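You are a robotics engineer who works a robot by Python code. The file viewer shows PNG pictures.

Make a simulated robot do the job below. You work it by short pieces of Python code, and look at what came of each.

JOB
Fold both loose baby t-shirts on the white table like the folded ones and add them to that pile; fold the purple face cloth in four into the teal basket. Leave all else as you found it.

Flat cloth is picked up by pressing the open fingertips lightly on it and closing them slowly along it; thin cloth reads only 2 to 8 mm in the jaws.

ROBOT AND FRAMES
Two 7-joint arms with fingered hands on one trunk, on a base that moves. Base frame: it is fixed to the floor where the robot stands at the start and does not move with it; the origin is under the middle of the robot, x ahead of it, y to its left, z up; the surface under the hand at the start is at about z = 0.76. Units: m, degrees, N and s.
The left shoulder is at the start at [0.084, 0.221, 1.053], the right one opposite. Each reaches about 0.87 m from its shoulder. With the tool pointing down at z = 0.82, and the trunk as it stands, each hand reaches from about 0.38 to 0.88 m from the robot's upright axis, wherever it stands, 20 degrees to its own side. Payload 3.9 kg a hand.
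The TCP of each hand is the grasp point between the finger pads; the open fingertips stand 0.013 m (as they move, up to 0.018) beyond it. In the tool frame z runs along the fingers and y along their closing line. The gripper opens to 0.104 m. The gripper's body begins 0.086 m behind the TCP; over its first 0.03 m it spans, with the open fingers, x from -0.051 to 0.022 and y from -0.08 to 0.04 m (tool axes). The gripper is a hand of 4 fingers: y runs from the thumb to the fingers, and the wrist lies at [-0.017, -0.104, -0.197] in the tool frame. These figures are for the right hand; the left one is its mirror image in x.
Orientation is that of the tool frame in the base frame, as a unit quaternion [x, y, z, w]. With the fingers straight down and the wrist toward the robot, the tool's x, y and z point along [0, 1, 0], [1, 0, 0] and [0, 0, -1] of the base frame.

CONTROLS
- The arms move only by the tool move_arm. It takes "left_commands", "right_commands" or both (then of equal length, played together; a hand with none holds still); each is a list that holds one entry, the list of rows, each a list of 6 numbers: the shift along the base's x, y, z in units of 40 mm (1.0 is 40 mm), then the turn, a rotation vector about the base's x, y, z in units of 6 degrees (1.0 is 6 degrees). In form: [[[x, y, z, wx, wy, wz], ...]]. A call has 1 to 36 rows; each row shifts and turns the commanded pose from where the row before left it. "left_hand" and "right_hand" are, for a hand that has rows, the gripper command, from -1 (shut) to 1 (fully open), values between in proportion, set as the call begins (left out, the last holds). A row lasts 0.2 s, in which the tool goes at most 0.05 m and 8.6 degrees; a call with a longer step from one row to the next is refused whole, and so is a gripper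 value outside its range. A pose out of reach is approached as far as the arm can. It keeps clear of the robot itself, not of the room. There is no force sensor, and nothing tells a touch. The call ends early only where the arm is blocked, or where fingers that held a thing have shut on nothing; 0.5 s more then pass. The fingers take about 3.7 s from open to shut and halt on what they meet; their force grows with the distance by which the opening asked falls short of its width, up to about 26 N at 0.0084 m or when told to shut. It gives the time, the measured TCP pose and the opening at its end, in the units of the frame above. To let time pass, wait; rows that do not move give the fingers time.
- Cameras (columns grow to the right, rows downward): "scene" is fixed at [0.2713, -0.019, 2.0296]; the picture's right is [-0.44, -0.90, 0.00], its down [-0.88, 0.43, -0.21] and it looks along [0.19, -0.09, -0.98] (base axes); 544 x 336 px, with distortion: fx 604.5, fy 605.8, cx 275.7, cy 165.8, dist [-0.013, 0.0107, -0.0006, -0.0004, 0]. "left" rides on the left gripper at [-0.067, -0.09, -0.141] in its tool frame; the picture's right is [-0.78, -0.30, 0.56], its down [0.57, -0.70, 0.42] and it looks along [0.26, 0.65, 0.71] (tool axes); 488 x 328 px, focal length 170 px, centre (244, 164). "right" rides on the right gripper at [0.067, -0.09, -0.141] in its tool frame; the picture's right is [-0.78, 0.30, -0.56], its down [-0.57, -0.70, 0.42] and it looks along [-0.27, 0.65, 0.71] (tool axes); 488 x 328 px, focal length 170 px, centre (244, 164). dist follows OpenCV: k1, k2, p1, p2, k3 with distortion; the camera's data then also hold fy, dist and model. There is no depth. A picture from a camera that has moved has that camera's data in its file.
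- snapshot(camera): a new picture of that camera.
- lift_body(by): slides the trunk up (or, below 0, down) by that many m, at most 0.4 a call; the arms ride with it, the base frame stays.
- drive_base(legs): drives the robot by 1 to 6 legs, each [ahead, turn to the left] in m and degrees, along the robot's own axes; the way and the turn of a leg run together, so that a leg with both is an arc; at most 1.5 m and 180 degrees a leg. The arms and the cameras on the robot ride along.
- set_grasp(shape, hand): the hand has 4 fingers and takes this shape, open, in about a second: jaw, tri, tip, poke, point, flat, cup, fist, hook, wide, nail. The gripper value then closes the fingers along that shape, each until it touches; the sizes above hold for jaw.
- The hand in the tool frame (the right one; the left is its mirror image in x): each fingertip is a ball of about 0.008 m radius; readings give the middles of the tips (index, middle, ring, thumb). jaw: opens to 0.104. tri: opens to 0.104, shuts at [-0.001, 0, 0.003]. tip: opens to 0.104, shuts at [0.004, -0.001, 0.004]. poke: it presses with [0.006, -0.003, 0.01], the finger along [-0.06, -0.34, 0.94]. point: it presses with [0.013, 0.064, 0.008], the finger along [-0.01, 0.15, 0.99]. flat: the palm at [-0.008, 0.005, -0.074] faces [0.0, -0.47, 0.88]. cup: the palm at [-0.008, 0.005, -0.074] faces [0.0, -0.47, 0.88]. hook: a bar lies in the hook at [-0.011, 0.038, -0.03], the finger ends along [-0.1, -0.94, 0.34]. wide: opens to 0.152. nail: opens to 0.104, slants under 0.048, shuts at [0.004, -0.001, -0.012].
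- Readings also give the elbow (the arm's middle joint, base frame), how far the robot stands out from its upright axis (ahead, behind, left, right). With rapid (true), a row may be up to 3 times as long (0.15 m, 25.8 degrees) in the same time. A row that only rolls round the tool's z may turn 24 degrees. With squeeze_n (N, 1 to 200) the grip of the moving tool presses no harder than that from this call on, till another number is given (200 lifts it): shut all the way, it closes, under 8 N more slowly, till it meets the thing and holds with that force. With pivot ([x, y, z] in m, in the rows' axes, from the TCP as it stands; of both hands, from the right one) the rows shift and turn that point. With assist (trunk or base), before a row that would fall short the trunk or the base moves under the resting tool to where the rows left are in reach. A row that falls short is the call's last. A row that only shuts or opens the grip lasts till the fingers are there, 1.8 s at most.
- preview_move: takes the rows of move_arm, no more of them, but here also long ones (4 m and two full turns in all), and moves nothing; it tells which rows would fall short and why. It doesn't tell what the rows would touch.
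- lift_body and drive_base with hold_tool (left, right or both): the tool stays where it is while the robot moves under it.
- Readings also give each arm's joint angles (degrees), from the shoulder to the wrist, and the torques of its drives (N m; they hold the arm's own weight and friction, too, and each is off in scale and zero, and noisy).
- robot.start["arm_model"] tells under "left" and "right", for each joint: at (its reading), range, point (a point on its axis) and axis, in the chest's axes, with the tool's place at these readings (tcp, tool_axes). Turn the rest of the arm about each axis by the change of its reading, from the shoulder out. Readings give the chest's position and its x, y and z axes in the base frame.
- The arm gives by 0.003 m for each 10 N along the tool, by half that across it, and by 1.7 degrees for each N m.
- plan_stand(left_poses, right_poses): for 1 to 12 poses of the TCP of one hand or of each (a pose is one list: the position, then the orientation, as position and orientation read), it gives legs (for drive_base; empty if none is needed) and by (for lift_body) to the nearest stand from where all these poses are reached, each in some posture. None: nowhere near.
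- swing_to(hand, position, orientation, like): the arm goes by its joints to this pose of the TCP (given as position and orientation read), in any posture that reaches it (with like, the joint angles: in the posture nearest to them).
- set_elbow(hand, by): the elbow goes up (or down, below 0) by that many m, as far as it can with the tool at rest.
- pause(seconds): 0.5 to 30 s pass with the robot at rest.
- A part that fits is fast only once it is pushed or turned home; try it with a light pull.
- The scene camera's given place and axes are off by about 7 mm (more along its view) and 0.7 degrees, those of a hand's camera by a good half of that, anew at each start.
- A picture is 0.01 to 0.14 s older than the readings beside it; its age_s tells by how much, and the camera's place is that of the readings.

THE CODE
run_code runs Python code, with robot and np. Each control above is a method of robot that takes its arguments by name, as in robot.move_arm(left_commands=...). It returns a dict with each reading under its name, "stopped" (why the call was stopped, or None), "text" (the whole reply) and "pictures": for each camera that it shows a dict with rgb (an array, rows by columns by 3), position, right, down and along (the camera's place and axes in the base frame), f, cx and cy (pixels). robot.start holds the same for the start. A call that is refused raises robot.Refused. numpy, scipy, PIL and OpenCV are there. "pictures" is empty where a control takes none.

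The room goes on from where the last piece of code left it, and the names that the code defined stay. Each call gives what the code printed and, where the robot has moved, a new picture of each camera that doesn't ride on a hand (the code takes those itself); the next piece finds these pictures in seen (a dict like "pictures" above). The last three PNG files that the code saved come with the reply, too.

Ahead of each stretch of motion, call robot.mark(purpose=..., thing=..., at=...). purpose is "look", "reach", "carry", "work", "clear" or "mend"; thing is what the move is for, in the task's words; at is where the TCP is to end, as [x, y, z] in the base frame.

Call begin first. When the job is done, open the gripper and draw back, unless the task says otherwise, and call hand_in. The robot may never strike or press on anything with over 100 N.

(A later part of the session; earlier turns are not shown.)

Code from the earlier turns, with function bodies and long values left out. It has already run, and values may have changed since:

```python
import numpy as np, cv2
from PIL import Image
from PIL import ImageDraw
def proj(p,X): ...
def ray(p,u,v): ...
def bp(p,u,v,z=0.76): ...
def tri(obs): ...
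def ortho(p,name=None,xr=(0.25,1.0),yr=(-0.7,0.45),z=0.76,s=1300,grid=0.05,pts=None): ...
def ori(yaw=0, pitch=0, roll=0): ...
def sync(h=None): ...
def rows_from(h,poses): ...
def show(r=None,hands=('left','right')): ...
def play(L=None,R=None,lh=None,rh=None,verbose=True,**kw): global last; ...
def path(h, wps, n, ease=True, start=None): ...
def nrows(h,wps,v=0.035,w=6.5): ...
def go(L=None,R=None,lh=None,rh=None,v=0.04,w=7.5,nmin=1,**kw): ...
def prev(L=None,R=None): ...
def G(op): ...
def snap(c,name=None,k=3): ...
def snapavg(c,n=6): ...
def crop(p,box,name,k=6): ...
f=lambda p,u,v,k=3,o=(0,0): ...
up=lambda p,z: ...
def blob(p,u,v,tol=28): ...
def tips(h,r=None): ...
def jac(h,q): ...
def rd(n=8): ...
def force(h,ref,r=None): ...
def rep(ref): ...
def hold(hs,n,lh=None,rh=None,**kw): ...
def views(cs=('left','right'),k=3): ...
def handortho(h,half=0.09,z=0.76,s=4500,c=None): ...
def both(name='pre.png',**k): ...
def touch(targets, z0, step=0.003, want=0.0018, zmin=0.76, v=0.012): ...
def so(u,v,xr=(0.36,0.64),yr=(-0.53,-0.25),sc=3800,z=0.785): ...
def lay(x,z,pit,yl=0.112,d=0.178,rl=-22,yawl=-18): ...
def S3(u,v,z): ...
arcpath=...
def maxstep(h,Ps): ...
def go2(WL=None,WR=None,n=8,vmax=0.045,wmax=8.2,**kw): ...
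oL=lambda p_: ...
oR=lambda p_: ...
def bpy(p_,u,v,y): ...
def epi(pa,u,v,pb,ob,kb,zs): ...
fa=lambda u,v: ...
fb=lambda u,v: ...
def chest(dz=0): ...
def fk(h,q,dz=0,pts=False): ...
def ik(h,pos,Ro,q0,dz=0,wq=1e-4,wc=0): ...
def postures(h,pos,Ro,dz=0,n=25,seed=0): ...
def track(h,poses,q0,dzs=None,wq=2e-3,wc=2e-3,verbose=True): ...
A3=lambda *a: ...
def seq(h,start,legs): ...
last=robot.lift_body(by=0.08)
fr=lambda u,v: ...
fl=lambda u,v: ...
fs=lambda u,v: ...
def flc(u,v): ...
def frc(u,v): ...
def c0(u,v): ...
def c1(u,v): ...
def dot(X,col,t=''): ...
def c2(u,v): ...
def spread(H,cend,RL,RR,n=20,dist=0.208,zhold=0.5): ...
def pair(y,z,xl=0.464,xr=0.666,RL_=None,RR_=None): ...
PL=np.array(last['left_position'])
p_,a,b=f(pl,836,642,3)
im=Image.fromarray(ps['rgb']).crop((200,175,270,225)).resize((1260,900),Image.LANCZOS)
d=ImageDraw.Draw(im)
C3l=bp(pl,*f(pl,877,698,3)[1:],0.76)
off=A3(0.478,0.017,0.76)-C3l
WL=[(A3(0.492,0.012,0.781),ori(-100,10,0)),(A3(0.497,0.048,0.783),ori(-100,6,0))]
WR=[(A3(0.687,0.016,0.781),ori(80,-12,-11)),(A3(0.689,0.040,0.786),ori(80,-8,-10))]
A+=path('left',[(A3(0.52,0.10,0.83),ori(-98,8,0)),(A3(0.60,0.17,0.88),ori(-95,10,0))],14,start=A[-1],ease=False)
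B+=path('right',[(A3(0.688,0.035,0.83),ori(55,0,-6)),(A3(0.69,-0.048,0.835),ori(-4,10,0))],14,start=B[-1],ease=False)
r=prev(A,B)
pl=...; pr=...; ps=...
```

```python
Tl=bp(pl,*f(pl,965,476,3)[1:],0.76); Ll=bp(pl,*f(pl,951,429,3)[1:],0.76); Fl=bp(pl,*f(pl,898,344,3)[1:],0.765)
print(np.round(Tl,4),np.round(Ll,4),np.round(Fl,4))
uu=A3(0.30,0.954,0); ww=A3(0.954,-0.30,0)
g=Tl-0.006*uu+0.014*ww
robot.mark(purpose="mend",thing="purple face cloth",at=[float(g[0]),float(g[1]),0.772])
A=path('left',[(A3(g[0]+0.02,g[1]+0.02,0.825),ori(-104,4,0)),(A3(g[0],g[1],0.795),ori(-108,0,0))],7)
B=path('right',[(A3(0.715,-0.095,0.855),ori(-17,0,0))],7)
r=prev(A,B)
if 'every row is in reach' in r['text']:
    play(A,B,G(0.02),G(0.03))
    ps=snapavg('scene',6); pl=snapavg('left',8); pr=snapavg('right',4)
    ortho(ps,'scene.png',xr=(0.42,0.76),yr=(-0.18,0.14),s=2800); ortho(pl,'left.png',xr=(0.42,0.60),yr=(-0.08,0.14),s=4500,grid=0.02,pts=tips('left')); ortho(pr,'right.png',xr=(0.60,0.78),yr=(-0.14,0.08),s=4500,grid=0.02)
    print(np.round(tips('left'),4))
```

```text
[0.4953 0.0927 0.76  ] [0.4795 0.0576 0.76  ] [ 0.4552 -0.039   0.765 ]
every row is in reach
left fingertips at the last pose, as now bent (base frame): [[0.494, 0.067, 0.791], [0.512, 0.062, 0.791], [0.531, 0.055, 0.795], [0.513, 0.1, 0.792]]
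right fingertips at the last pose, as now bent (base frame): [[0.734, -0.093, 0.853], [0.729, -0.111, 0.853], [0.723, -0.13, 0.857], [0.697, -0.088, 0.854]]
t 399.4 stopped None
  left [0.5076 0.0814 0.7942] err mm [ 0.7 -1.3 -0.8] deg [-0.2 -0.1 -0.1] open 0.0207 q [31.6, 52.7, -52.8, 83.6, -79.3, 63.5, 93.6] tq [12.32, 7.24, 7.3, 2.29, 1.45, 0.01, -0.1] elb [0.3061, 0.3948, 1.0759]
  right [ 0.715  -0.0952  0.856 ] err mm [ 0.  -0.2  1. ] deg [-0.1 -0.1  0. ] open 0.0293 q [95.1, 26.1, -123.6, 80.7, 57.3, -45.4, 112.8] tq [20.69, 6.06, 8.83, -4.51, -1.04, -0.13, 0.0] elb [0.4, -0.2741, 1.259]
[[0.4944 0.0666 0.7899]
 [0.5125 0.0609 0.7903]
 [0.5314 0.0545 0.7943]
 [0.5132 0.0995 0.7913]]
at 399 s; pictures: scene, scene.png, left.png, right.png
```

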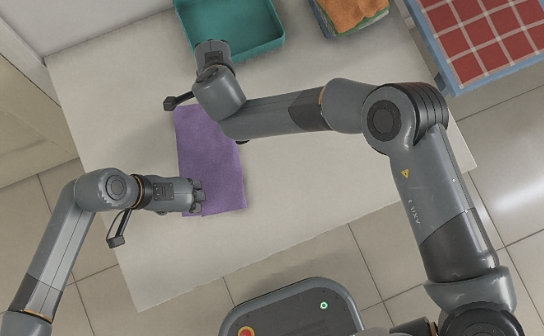

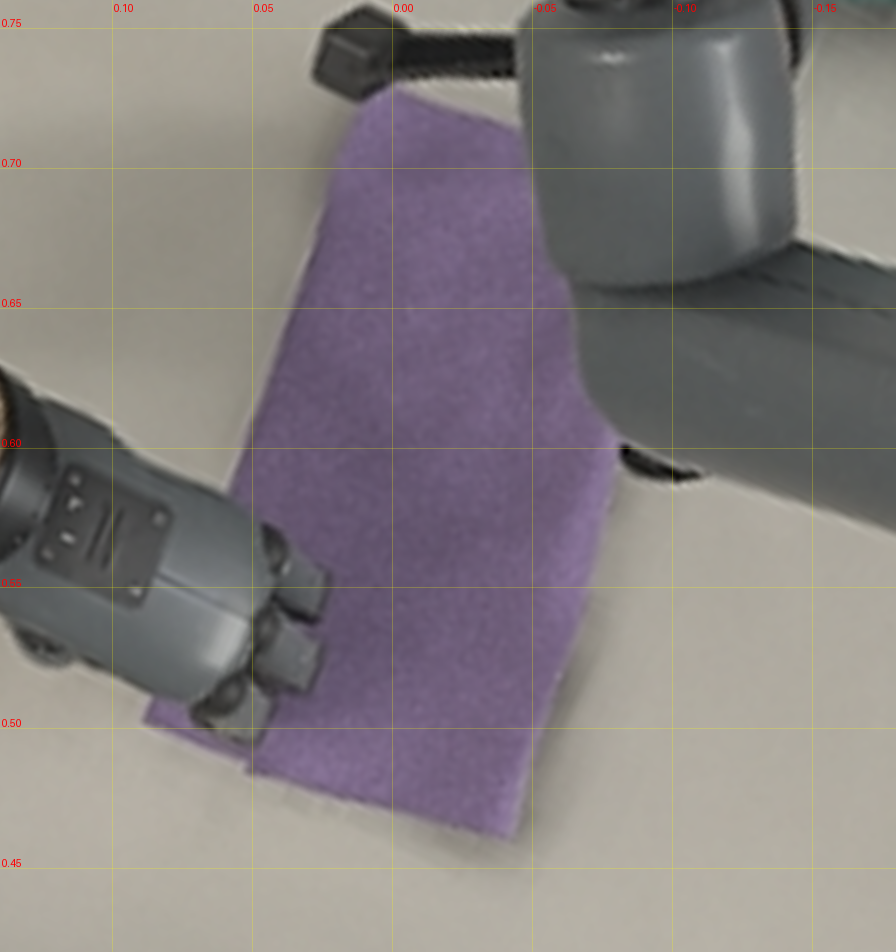

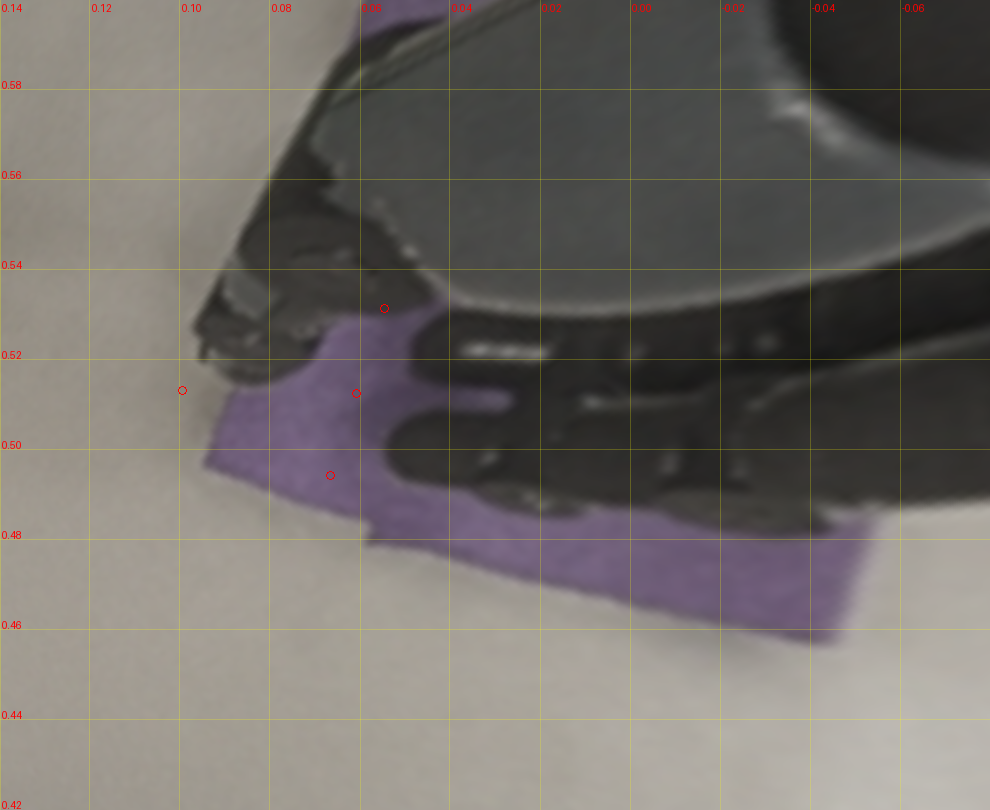

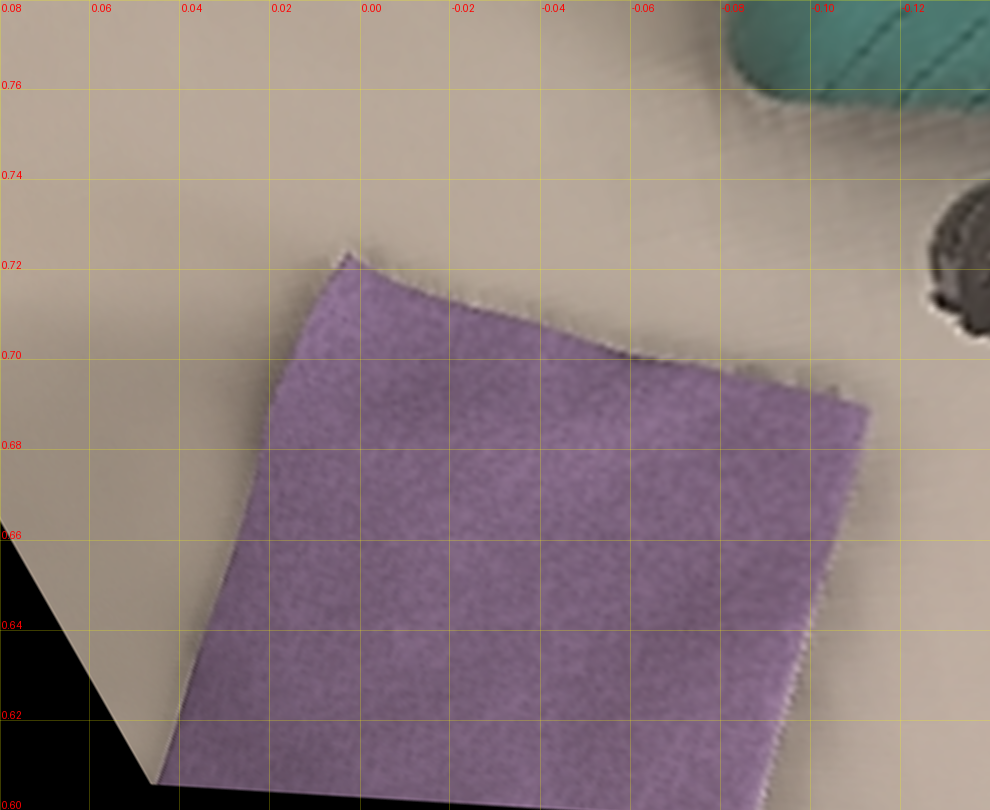

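```python
robot.mark(purpose="mend",thing="purple face cloth",at=[float(g[0]),float(g[1]),0.772])
g=A3(0.5065,0.0815,0.772)
play(path('left',[(g,ori(-108,0,0))],3))
hold('l',2,-1)
pl=snapavg('left',4); crop(pl,(180,130,330,270),'left0.png',6)
F0=A3(0.457,-0.042,0.76)
UW=lambda u,w,z: F0+u*uu+w*ww+A3(0,0,z)
print('pinch u,w',(g-F0)@uu,(g-F0)@ww)
```

```text
t 400.3 stopped None
  left [0.5072 0.0799 0.7721] err mm [ 0.7 -1.6  0.1] deg [-0.3  0.1 -0.1] open 0.0207 q [30.9, 50.5, -53.8, 80.3, -79.7, 62.3, 91.2] tq [12.22, 6.83, 6.62, 2.69, 1.26, -0.16, -0.04] elb [0.3048, 0.3872, 1.066]
t 402.3 stopped None
  left [0.5072 0.0803 0.7721] err mm [ 0.7 -1.2  0.1] deg [-0.3  0.1 -0.1] open 0.0 q [30.9, 50.6, -53.8, 80.3, -79.7, 62.3, 91.2] tq [11.97, 6.74, 6.31, 2.48, 1.19, -0.09, -0.09] elb [0.3048, 0.3872, 1.066]
pinch u,w 0.13266899999999998 0.010172999999999934
at 402 s; pictures: scene, left0.png
```

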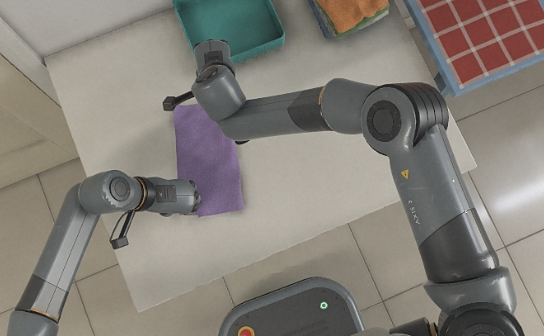

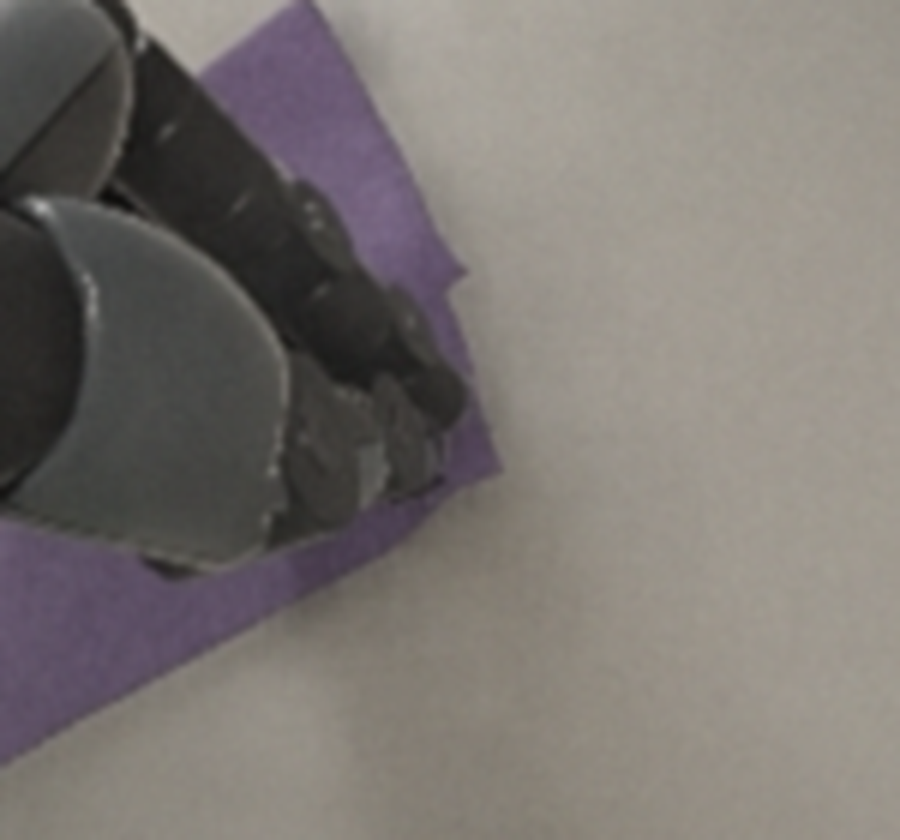

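```python
pl=snapavg('left',12); crop(pl,(220,175,285,240),'left0.png',14)
ortho(pl,'left.png',xr=(0.42,0.60),yr=(-0.08,0.14),s=4500,grid=0.02,pts=tips('left')); print(np.round(tips('left'),4))
ps=snapavg('scene',6); ortho(ps,'scene.png',xr=(0.42,0.76),yr=(-0.18,0.14),s=2800)
```

```text
[[0.4994 0.0793 0.768 ]
 [0.5174 0.0753 0.7679]
 [0.5351 0.0717 0.7707]
 [0.5095 0.0827 0.7691]]
at 406 s; pictures: left0.png, left.png, scene.png
```

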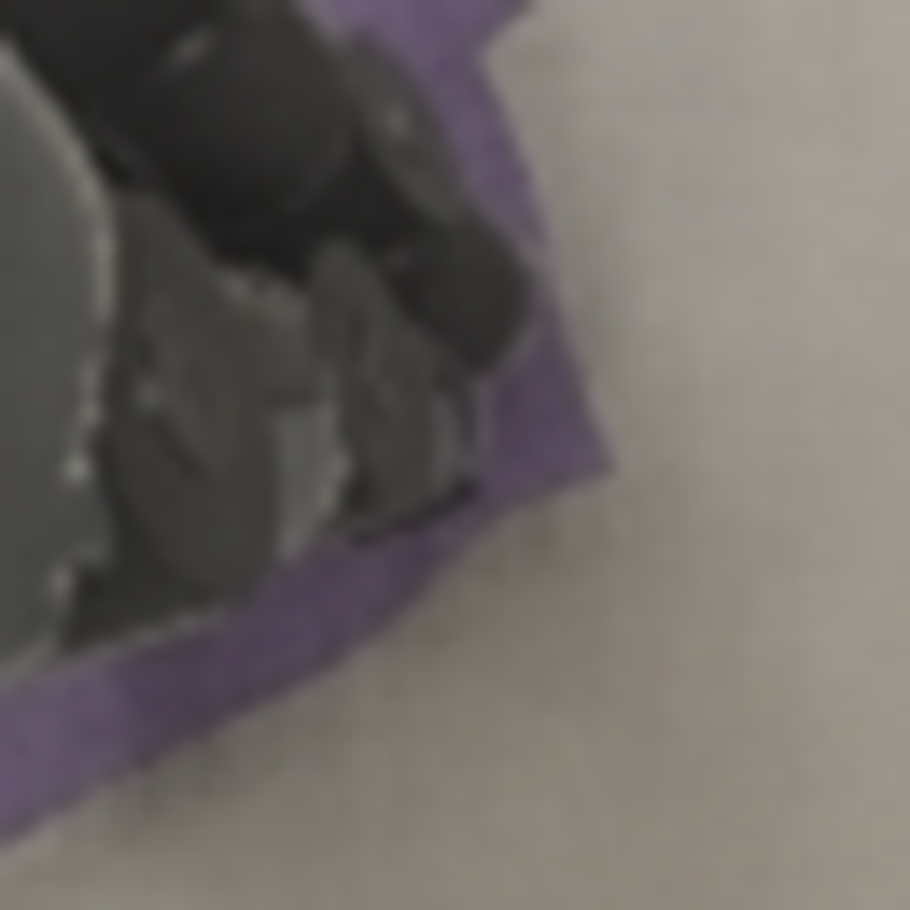

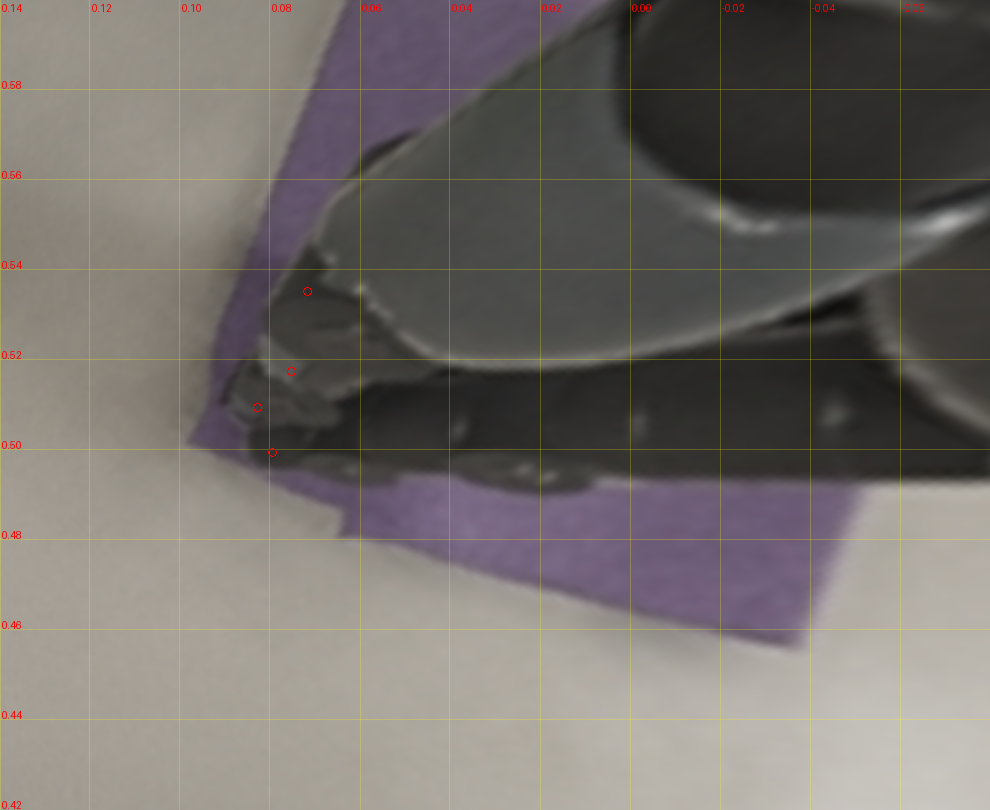

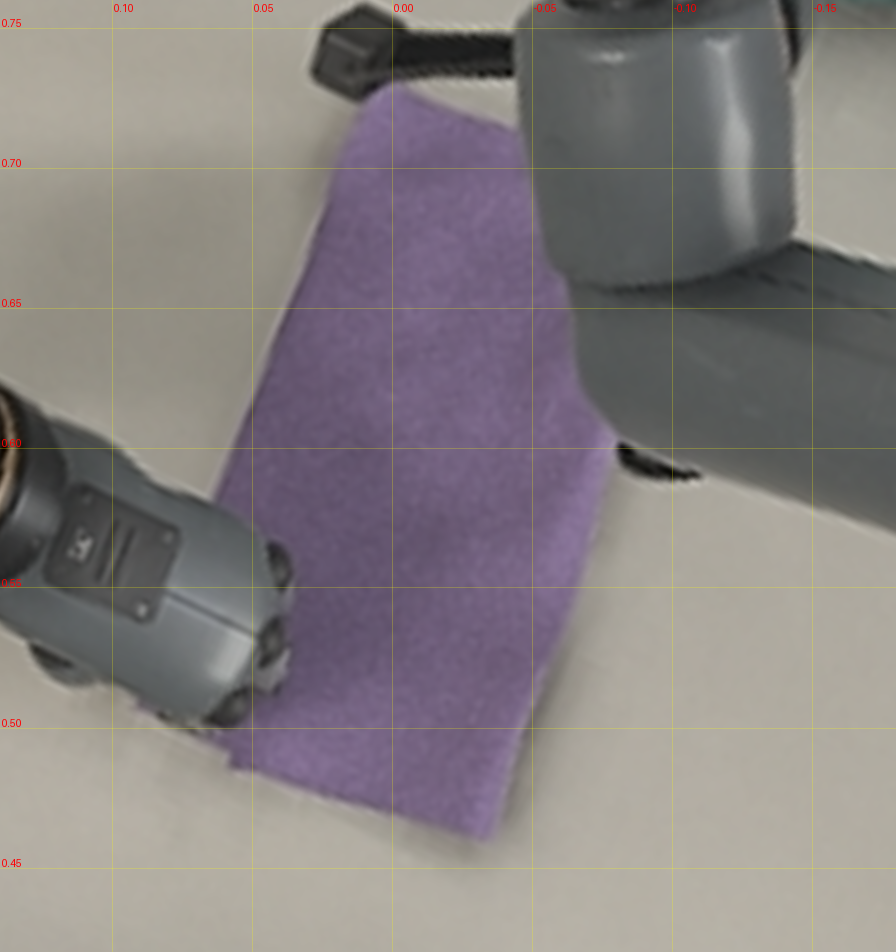

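```python
robot.mark(purpose="mend",thing="purple face cloth",at=[0.511,0.089,0.770])
play(path('left',[(A3(0.508,0.084,0.781),ori(-110,2,0))],2),verbose=False)
play(path('left',[(A3(0.5105,0.089,0.781),ori(-110,3,0))],3),None,G(0.021),verbose=False)
print(last['left_opening'])
play(path('left',[(A3(0.5105,0.089,0.7695),ori(-110,3,0))],3))
pl=snapavg('left',8); ortho(pl,'left.png',xr=(0.42,0.60),yr=(-0.08,0.14),s=4500,grid=0.02,pts=tips('left')); print(np.round(tips('left'),4))
```

```text
0.0211
t 408.5 stopped None
  left [0.5108 0.0881 0.773 ] err mm [ 0.3 -0.9  3.5] deg [-0.2 -0.4 -0.3] open 0.0211 q [30.4, 50.0, -52.6, 77.2, -76.1, 64.9, 85.0] tq [10.36, 5.77, 3.74, 1.49, 0.33, -0.35, -0.14] elb [0.3039, 0.386, 1.064]
[[0.497  0.0747 0.77  ]
 [0.5148 0.0668 0.7697]
 [0.5328 0.0593 0.7729]
 [0.5175 0.1072 0.7687]]
at 409 s; pictures: scene, left.png
```

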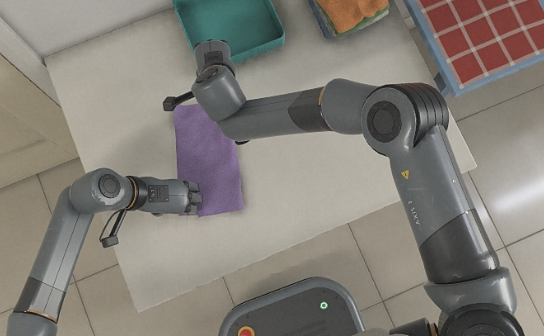

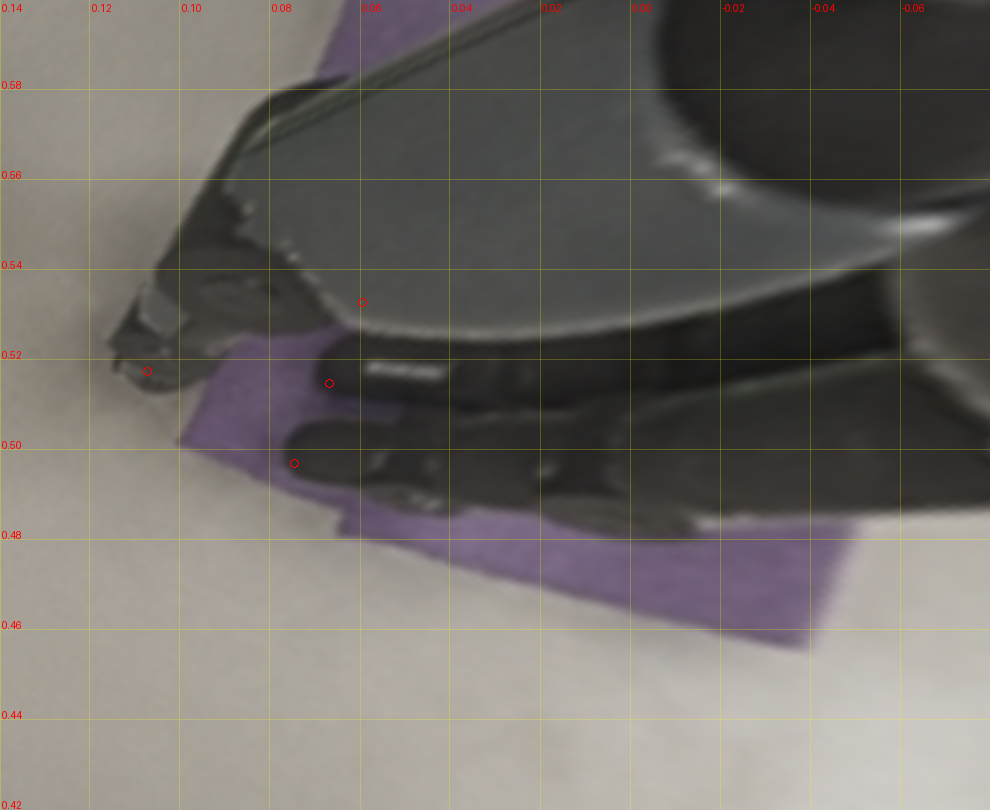

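```python
robot.mark(purpose="mend",thing="purple face cloth",at=[0.50,0.06,0.81])
play([(A3(0.5105,0.089,0.7703),ori(-110,3,0))],None,-1,verbose=False)
hold('l',1,-1)
pl=snapavg('left',6); crop(pl,(180,130,330,270),'left0.png',6)
ps=snapavg('scene',6); ortho(ps,'scene.png',xr=(0.42,0.76),yr=(-0.18,0.14),s=2800)
```

```text
t 410.5 stopped None
  left [0.5113 0.0883 0.7716] err mm [ 0.8 -0.7  1.3] deg [-0.2 -0.3 -0.3] open 0.0 q [30.4, 50.0, -52.6, 77.1, -76.1, 64.9, 84.9] tq [11.07, 5.36, 5.36, 1.98, 1.04, -0.2, -0.16] elb [0.304, 0.3861, 1.0632]
at 411 s; pictures: scene, left0.png, scene.png
```

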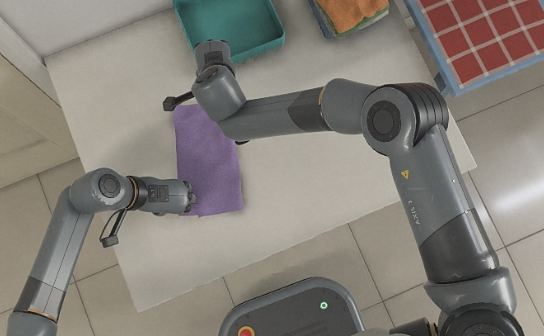

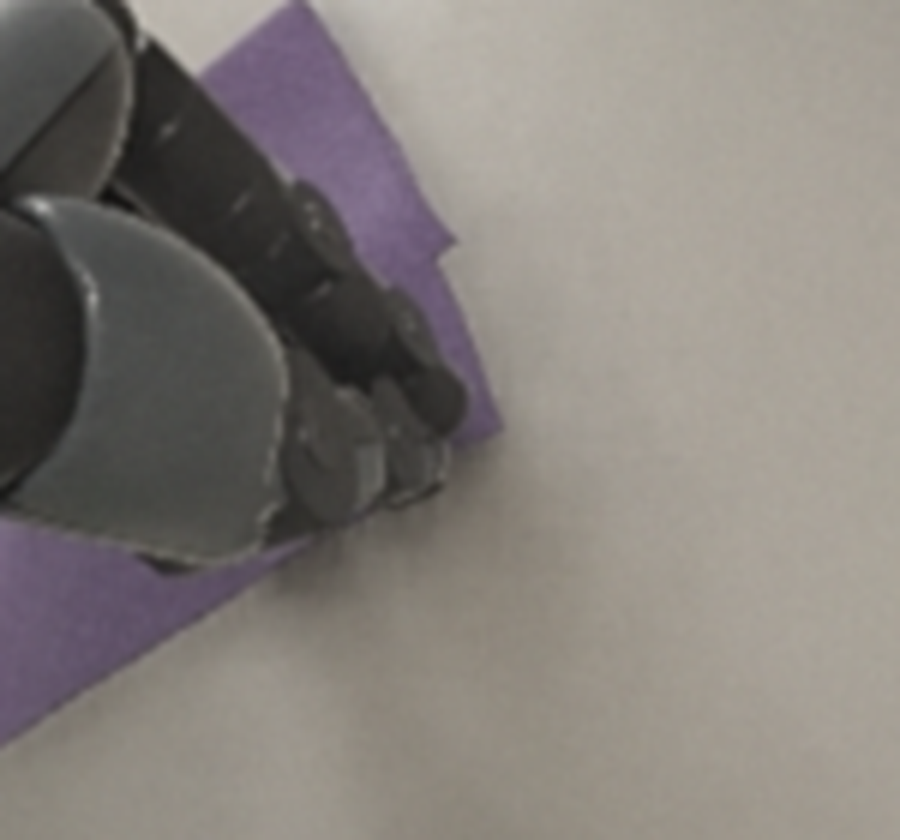

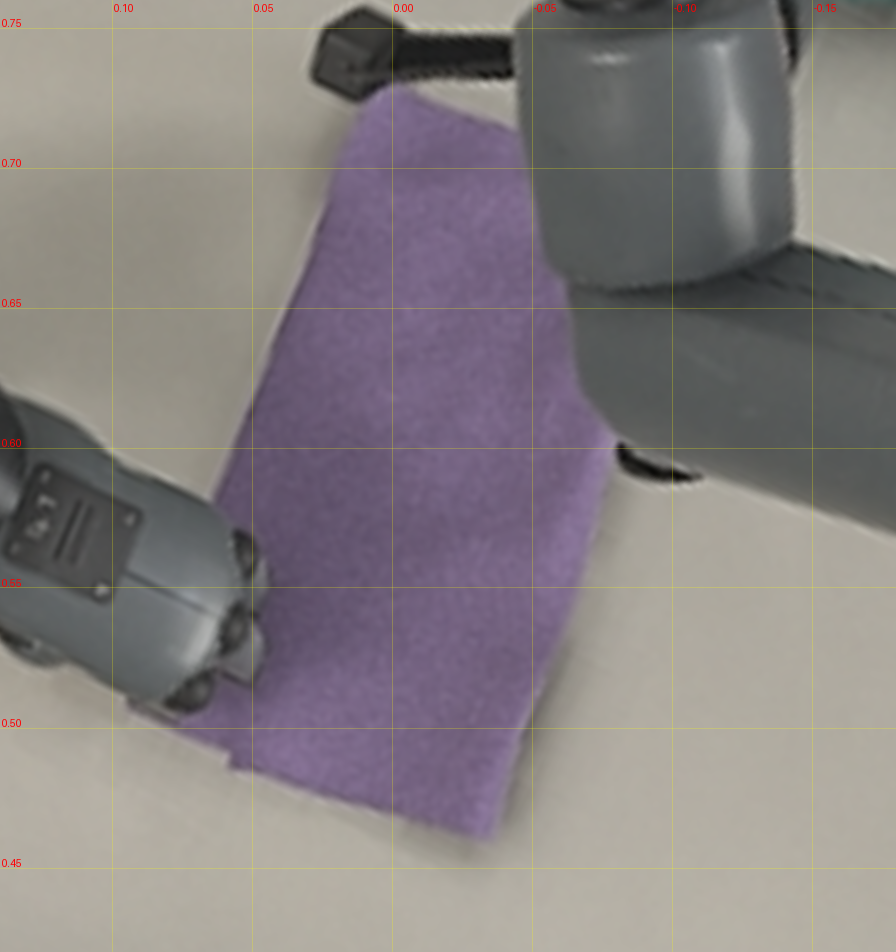

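```python
robot.mark(purpose="mend",thing="purple face cloth",at=[0.507,0.073,0.770])
o_=ori(-112,0,0)
play(path('left',[(A3(0.510,0.087,0.781),ori(-111,1,0))],2),verbose=False)
play(path('left',[(A3(0.507,0.073,0.781),o_)],3),None,G(0.022),verbose=False)
play(path('left',[(A3(0.507,0.073,0.770),o_)],3)); print(np.round(tips('left'),4))
pl=snapavg('left',6); ortho(pl,'left.png',xr=(0.42,0.60),yr=(-0.08,0.14),s=4500,grid=0.02,pts=tips('left'))
```

```text
t 413.5 stopped None
  left [0.5072 0.0716 0.7722] err mm [ 0.2 -1.4  2.2] deg [-0.5  0.2 -0. ] open 0.0193 q [32.8, 48.7, -54.9, 78.2, -79.3, 64.6, 88.4] tq [11.07, 6.77, 5.41, 1.61, 0.52, -0.26, -0.15] elb [0.314, 0.3779, 1.065]
[[0.4934 0.0574 0.7682]
 [0.5112 0.0504 0.7686]
 [0.5288 0.0434 0.772 ]
 [0.5136 0.0895 0.7688]]
at 413 s; pictures: scene, left.png
```

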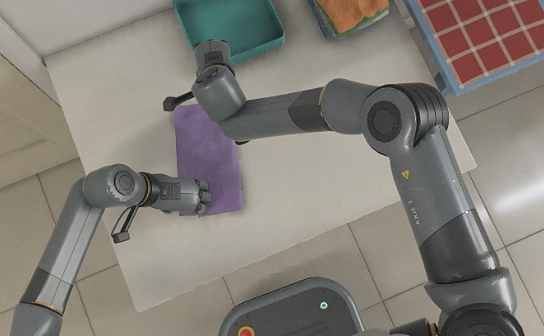

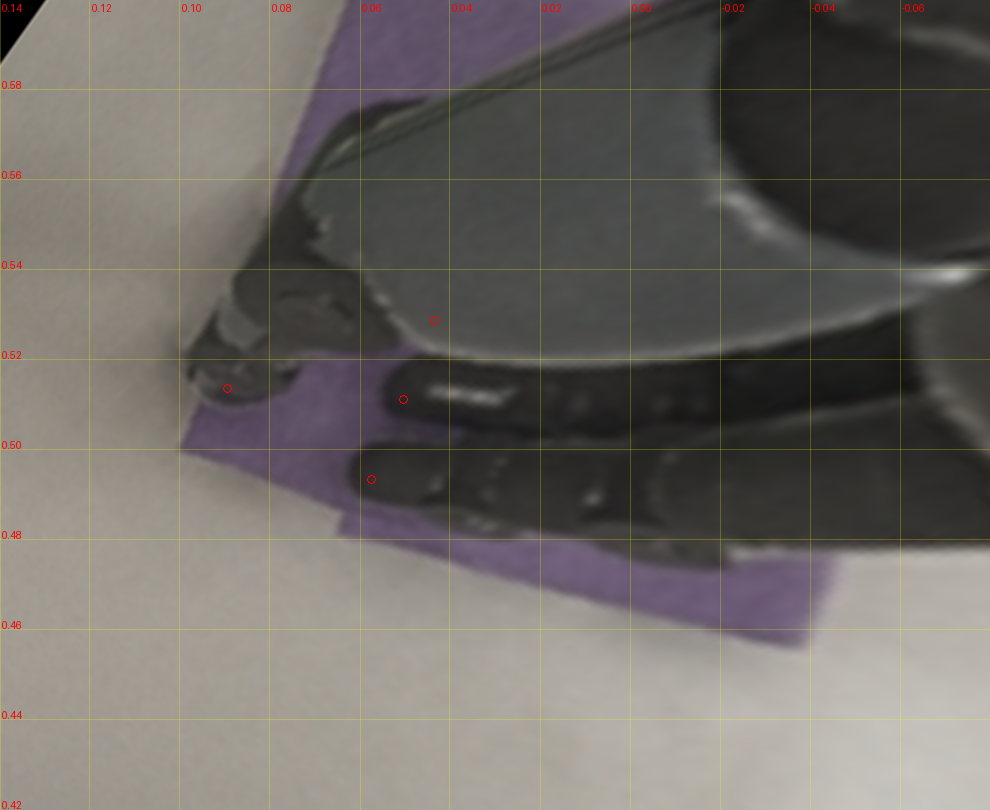

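```python
for op in (0.012,):
    hold('l',2,G(op),verbose=False)
hold('l',1,-1)
pl=snapavg('left',6); crop(pl,(180,130,330,270),'left0.png',6)
ps=snapavg('scene',6); ortho(ps,'scene.png',xr=(0.42,0.76),yr=(-0.18,0.14),s=2800)
```

```text
t 415.5 stopped None
  left [0.5073 0.0724 0.7709] err mm [ 0.3 -0.6  0.9] deg [-0.4  0.2  0.1] open 0.0045 q [32.8, 48.7, -54.9, 78.2, -79.4, 64.5, 88.4] tq [11.92, 6.44, 5.44, 1.72, 0.77, -0.08, -0.15] elb [0.314, 0.3779, 1.065]
at 416 s; pictures: scene, left0.png, scene.png
```

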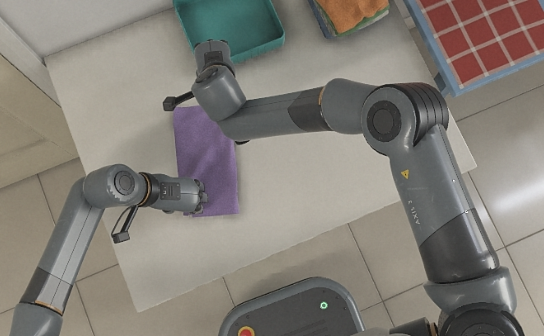

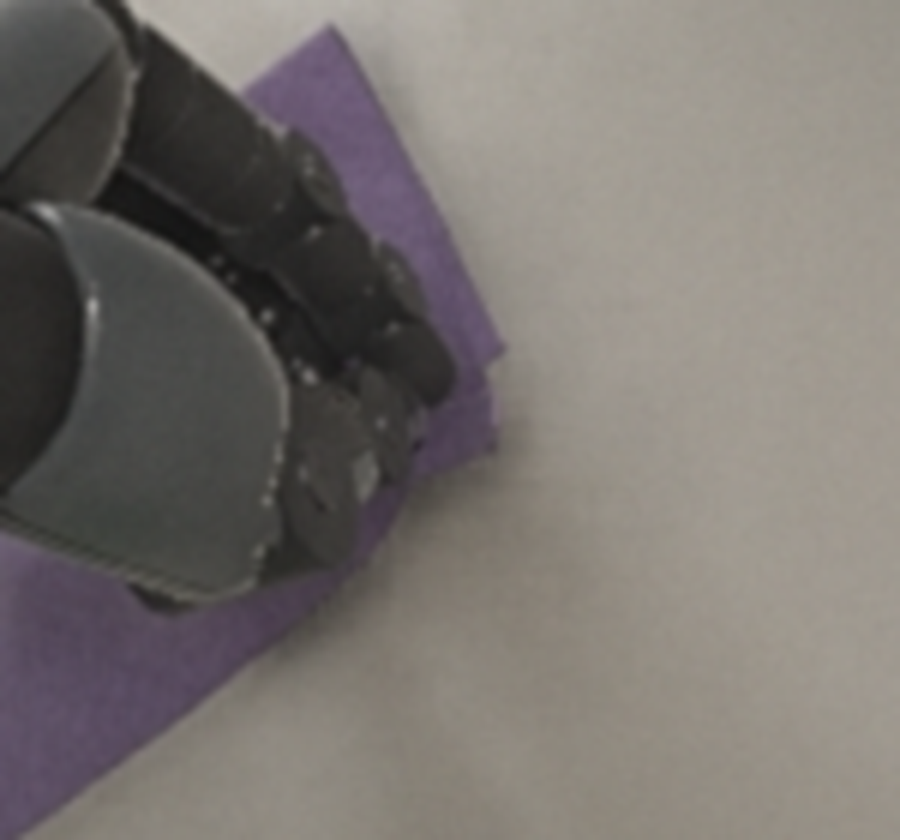

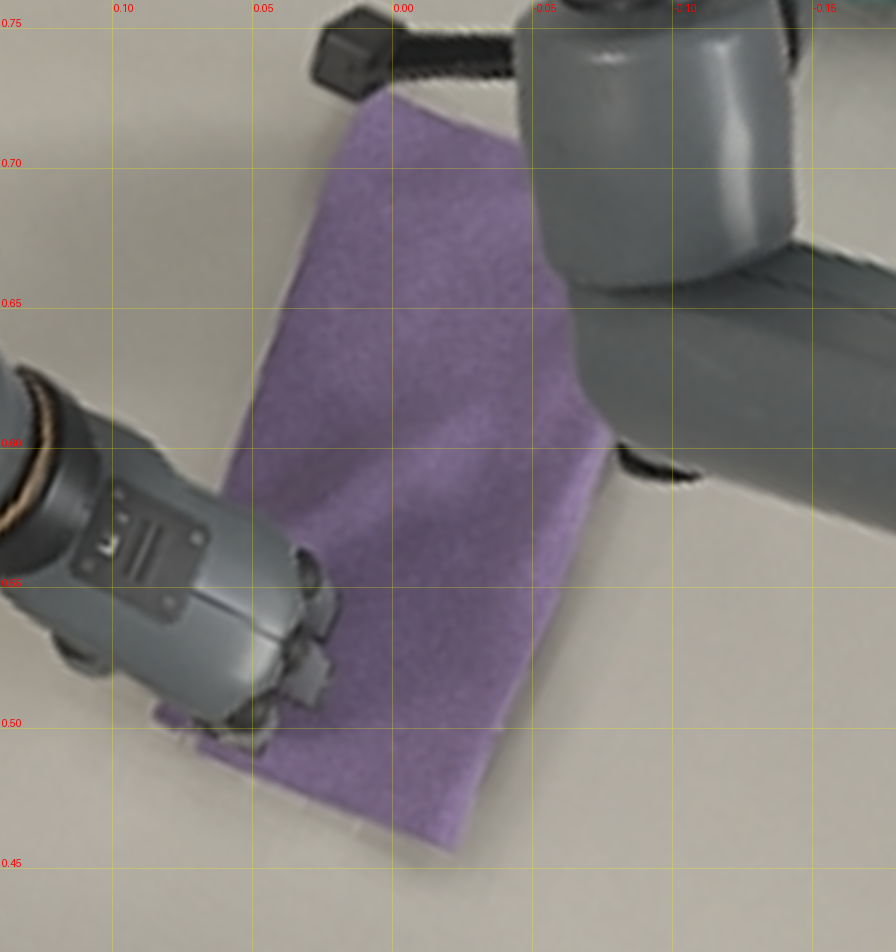

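```python
F0=A3(0.450,-0.015,0.76); uu=A3(0.364,0.931,0); ww=A3(0.931,-0.364,0)
robot.mark(purpose="mend",thing="purple face cloth",at=UW(0.072,0.022,0.012).tolist())
play(path('left',[(UW(0.098,0.022,0.03),ori(-112,2,0)),(UW(0.082,0.025,0.055),ori(-112,5,0))],4))
pl=snapavg('left',6); crop(pl,(130,100,370,320),'left0.png',5)
ps=snapavg('scene',6); ortho(ps,'scene.png',xr=(0.42,0.76),yr=(-0.18,0.14),s=2800)
pr=snapavg('right',4); crop(pr,(0,0,488,328),'right.png',2)
```

```text
STOPPED stopped in row 4 (left hand): the held thing left the tool; the commanded pose is now the measured one
time_s: 416.9
left_position: [0.5039, 0.0522, 0.815]
left_orientation: [0.981, -0.189, -0.008, 0.045]
left_opening: 0.0
left_shape: jaw
left_fingertips: [[-0.0064, 0.0069, 0.0039], [0.0106, 0.0049, 0.0041], [0.0293, 0.0037, 0.0], [0.0013, -0.0021, 0.0021]]
left_joint angles: [33.2, 50.0, -52.5, 82.7, -75.5, 66.4, 90.9]
left_joint torques: [13.62, 5.67, 7.02, 2.65, 1.48, 0.01, -0.03]
left_elbow: [0.3149, 0.3829, 1.0709]
right_position: [0.715, -0.0945, 0.8562]
right_orientation: [0.804, 0.595, 0.0, 0.001]
right_opening: 0.0293
right_shape: jaw
right_fingertips: [[0.0087, 0.0235, 0.0037], [-0.01
t 416.9 stopped stopped in row 4 (left hand): the held thing left the tool; the commanded pose is now the measured one
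  left [0.5039 0.0522 0.815 ] err mm [ 0.8 -0.  -0. ] deg [-0.2  0.   0.2] open 0.0 q [33.2, 50.0, -52.5, 82.7, -75.5, 66.4, 90.9] tq [13.62, 5.67, 7.02, 2.65, 1.48, 0.01, -0.03] elb [0.3149, 0.3829, 1.0709]
  right [ 0.715  -0.0945  0.8562] err mm [0.  0.5 1.2] deg [-0.1 -0.1  0. ] open 0.0293 q [95.1, 26.1, -123.6, 80.7, 57.4, -45.4, 112.7] tq [20.02, 5.81, 8.55, -4.34, -1.15, -0.25, 0.02] elb [0.3998, -0.2742, 1.2592]
at 417 s; pictures: scene, left0.png, scene.png, right.png
```

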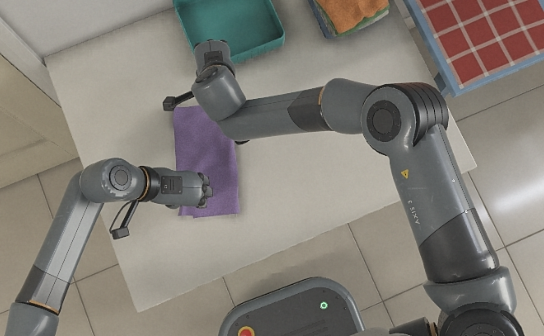

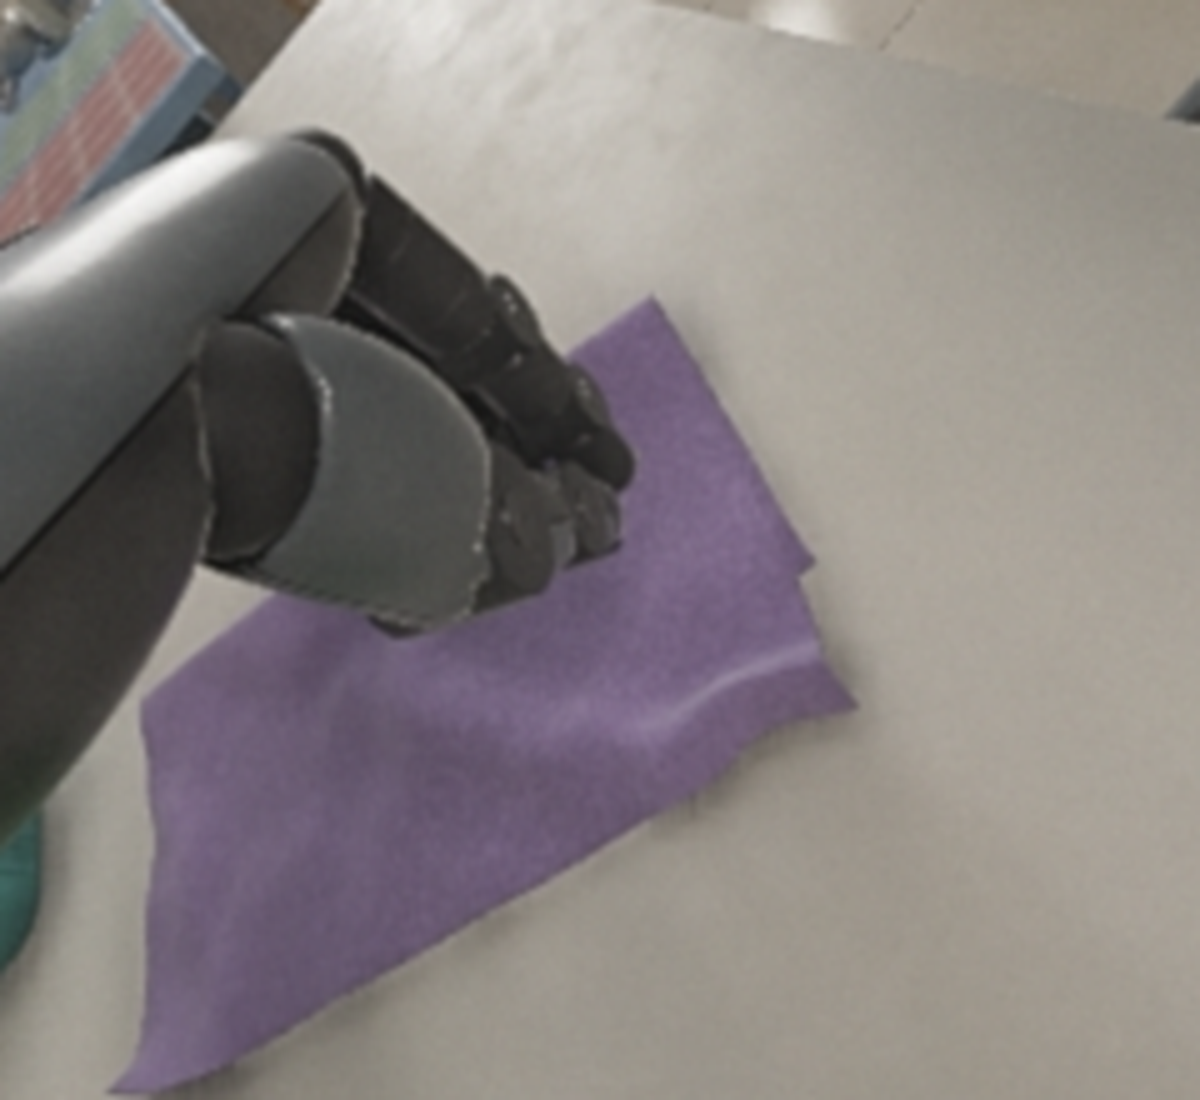

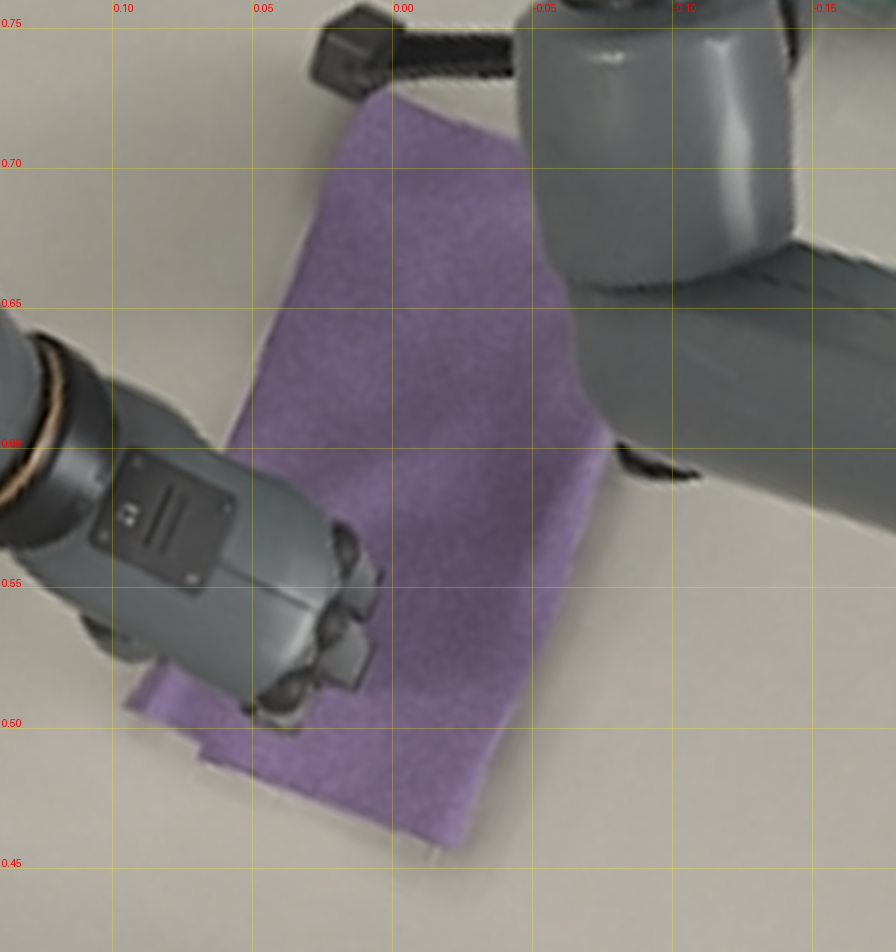

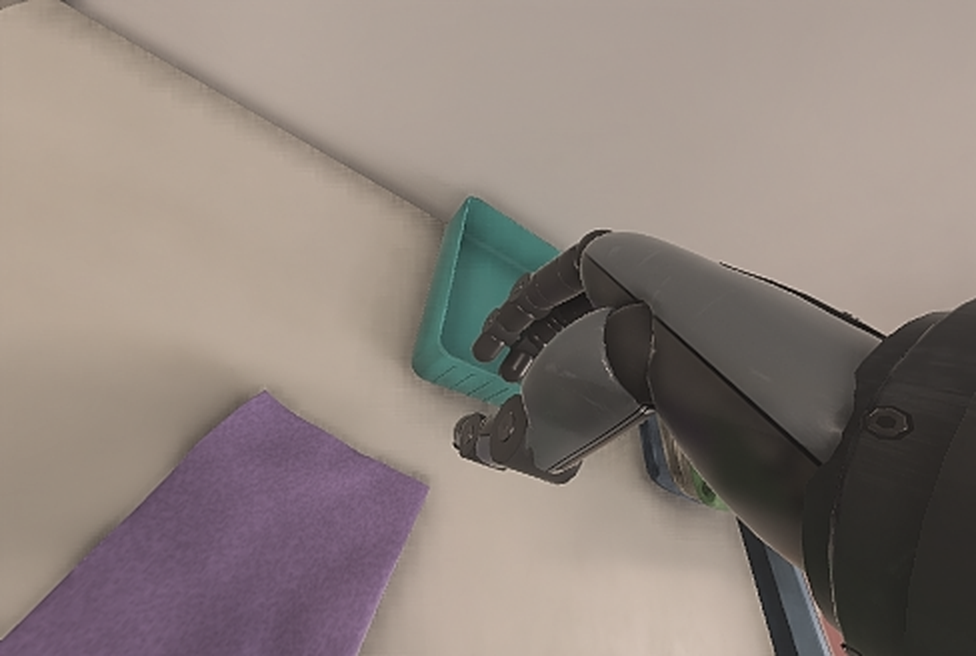

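```python
fl=lambda u,v:f(pl,u,v,5,(130,100))[1:]
Tl=bp(pl,*fl(857,706),0.76); Ll=bp(pl,*fl(815,563),0.76); Fl=bp(pl,*fl(654,296),0.765); E2=bp(pl,*fl(760,745),0.761); E3=bp(pl,*fl(640,822),0.761); Rg=bp(pl,*fl(760,672),0.767)
print('T',np.round(Tl,4),'L',np.round(Ll,4),'F',np.round(Fl,4),'edge',np.round(E2,4),np.round(E3,4),'ridge',np.round(Rg,4))
uu=A3(0.40,0.9165,0); ww=A3(0.9165,-0.40,0)
print([(round((X-Tl)@uu,4),round((X-Tl)@ww,4)) for X in (Ll,Fl,E2,E3,Rg)])
g=Tl+0.017*ww-0.028*uu+A3(-0.0004,0.001,0); print(g)
robot.mark(purpose="mend",thing="purple face cloth",at=[float(g[0]),float(g[1]),0.770])
o_=ori(-114,0,0)
play(path('left',[(A3(g[0],g[1],0.79),o_)],5),None,G(0.03),verbose=False); print(last['left_opening'])
play(path('left',[(A3(g[0],g[1],0.7705),o_)],3)); print(np.round(tips('left'),4))
pl=snapavg('left',6); ortho(pl,'left.png',xr=(0.42,0.60),yr=(-0.06,0.16),s=4500,grid=0.02,pts=tips('left'))
```

```text
T [0.5012 0.1012 0.76  ] L [0.4842 0.0748 0.76  ] F [ 0.4527 -0.0175  0.765 ] edge [0.5216 0.0911 0.761 ] [0.5534 0.081  0.761 ] ridge [0.5097 0.0841 0.767 ]
[(np.float64(-0.031), np.float64(-0.0051)), (np.float64(-0.1282), np.float64(0.003)), (np.float64(-0.0011), np.float64(0.0227)), (np.float64(0.0023), np.float64(0.0559)), (np.float64(-0.0123), np.float64(0.0146))]
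[0.50522446 0.06972482 0.76      ]
0.0302
t 419.3 stopped None
  left [0.5048 0.0683 0.7726] err mm [-0.4 -1.4  2.1] deg [-0.4 -0.2 -0.1] open 0.0306 q [33.6, 48.3, -55.7, 78.2, -79.5, 65.3, 87.4] tq [11.54, 5.77, 5.63, 1.49, 0.72, -0.18, -0.17] elb [0.317, 0.375, 1.0658]
[[0.4877 0.0516 0.7687]
 [0.5048 0.0424 0.7696]
 [0.5241 0.0349 0.7721]
 [0.5142 0.0902 0.7693]]
at 419 s; pictures: scene, left.png
```

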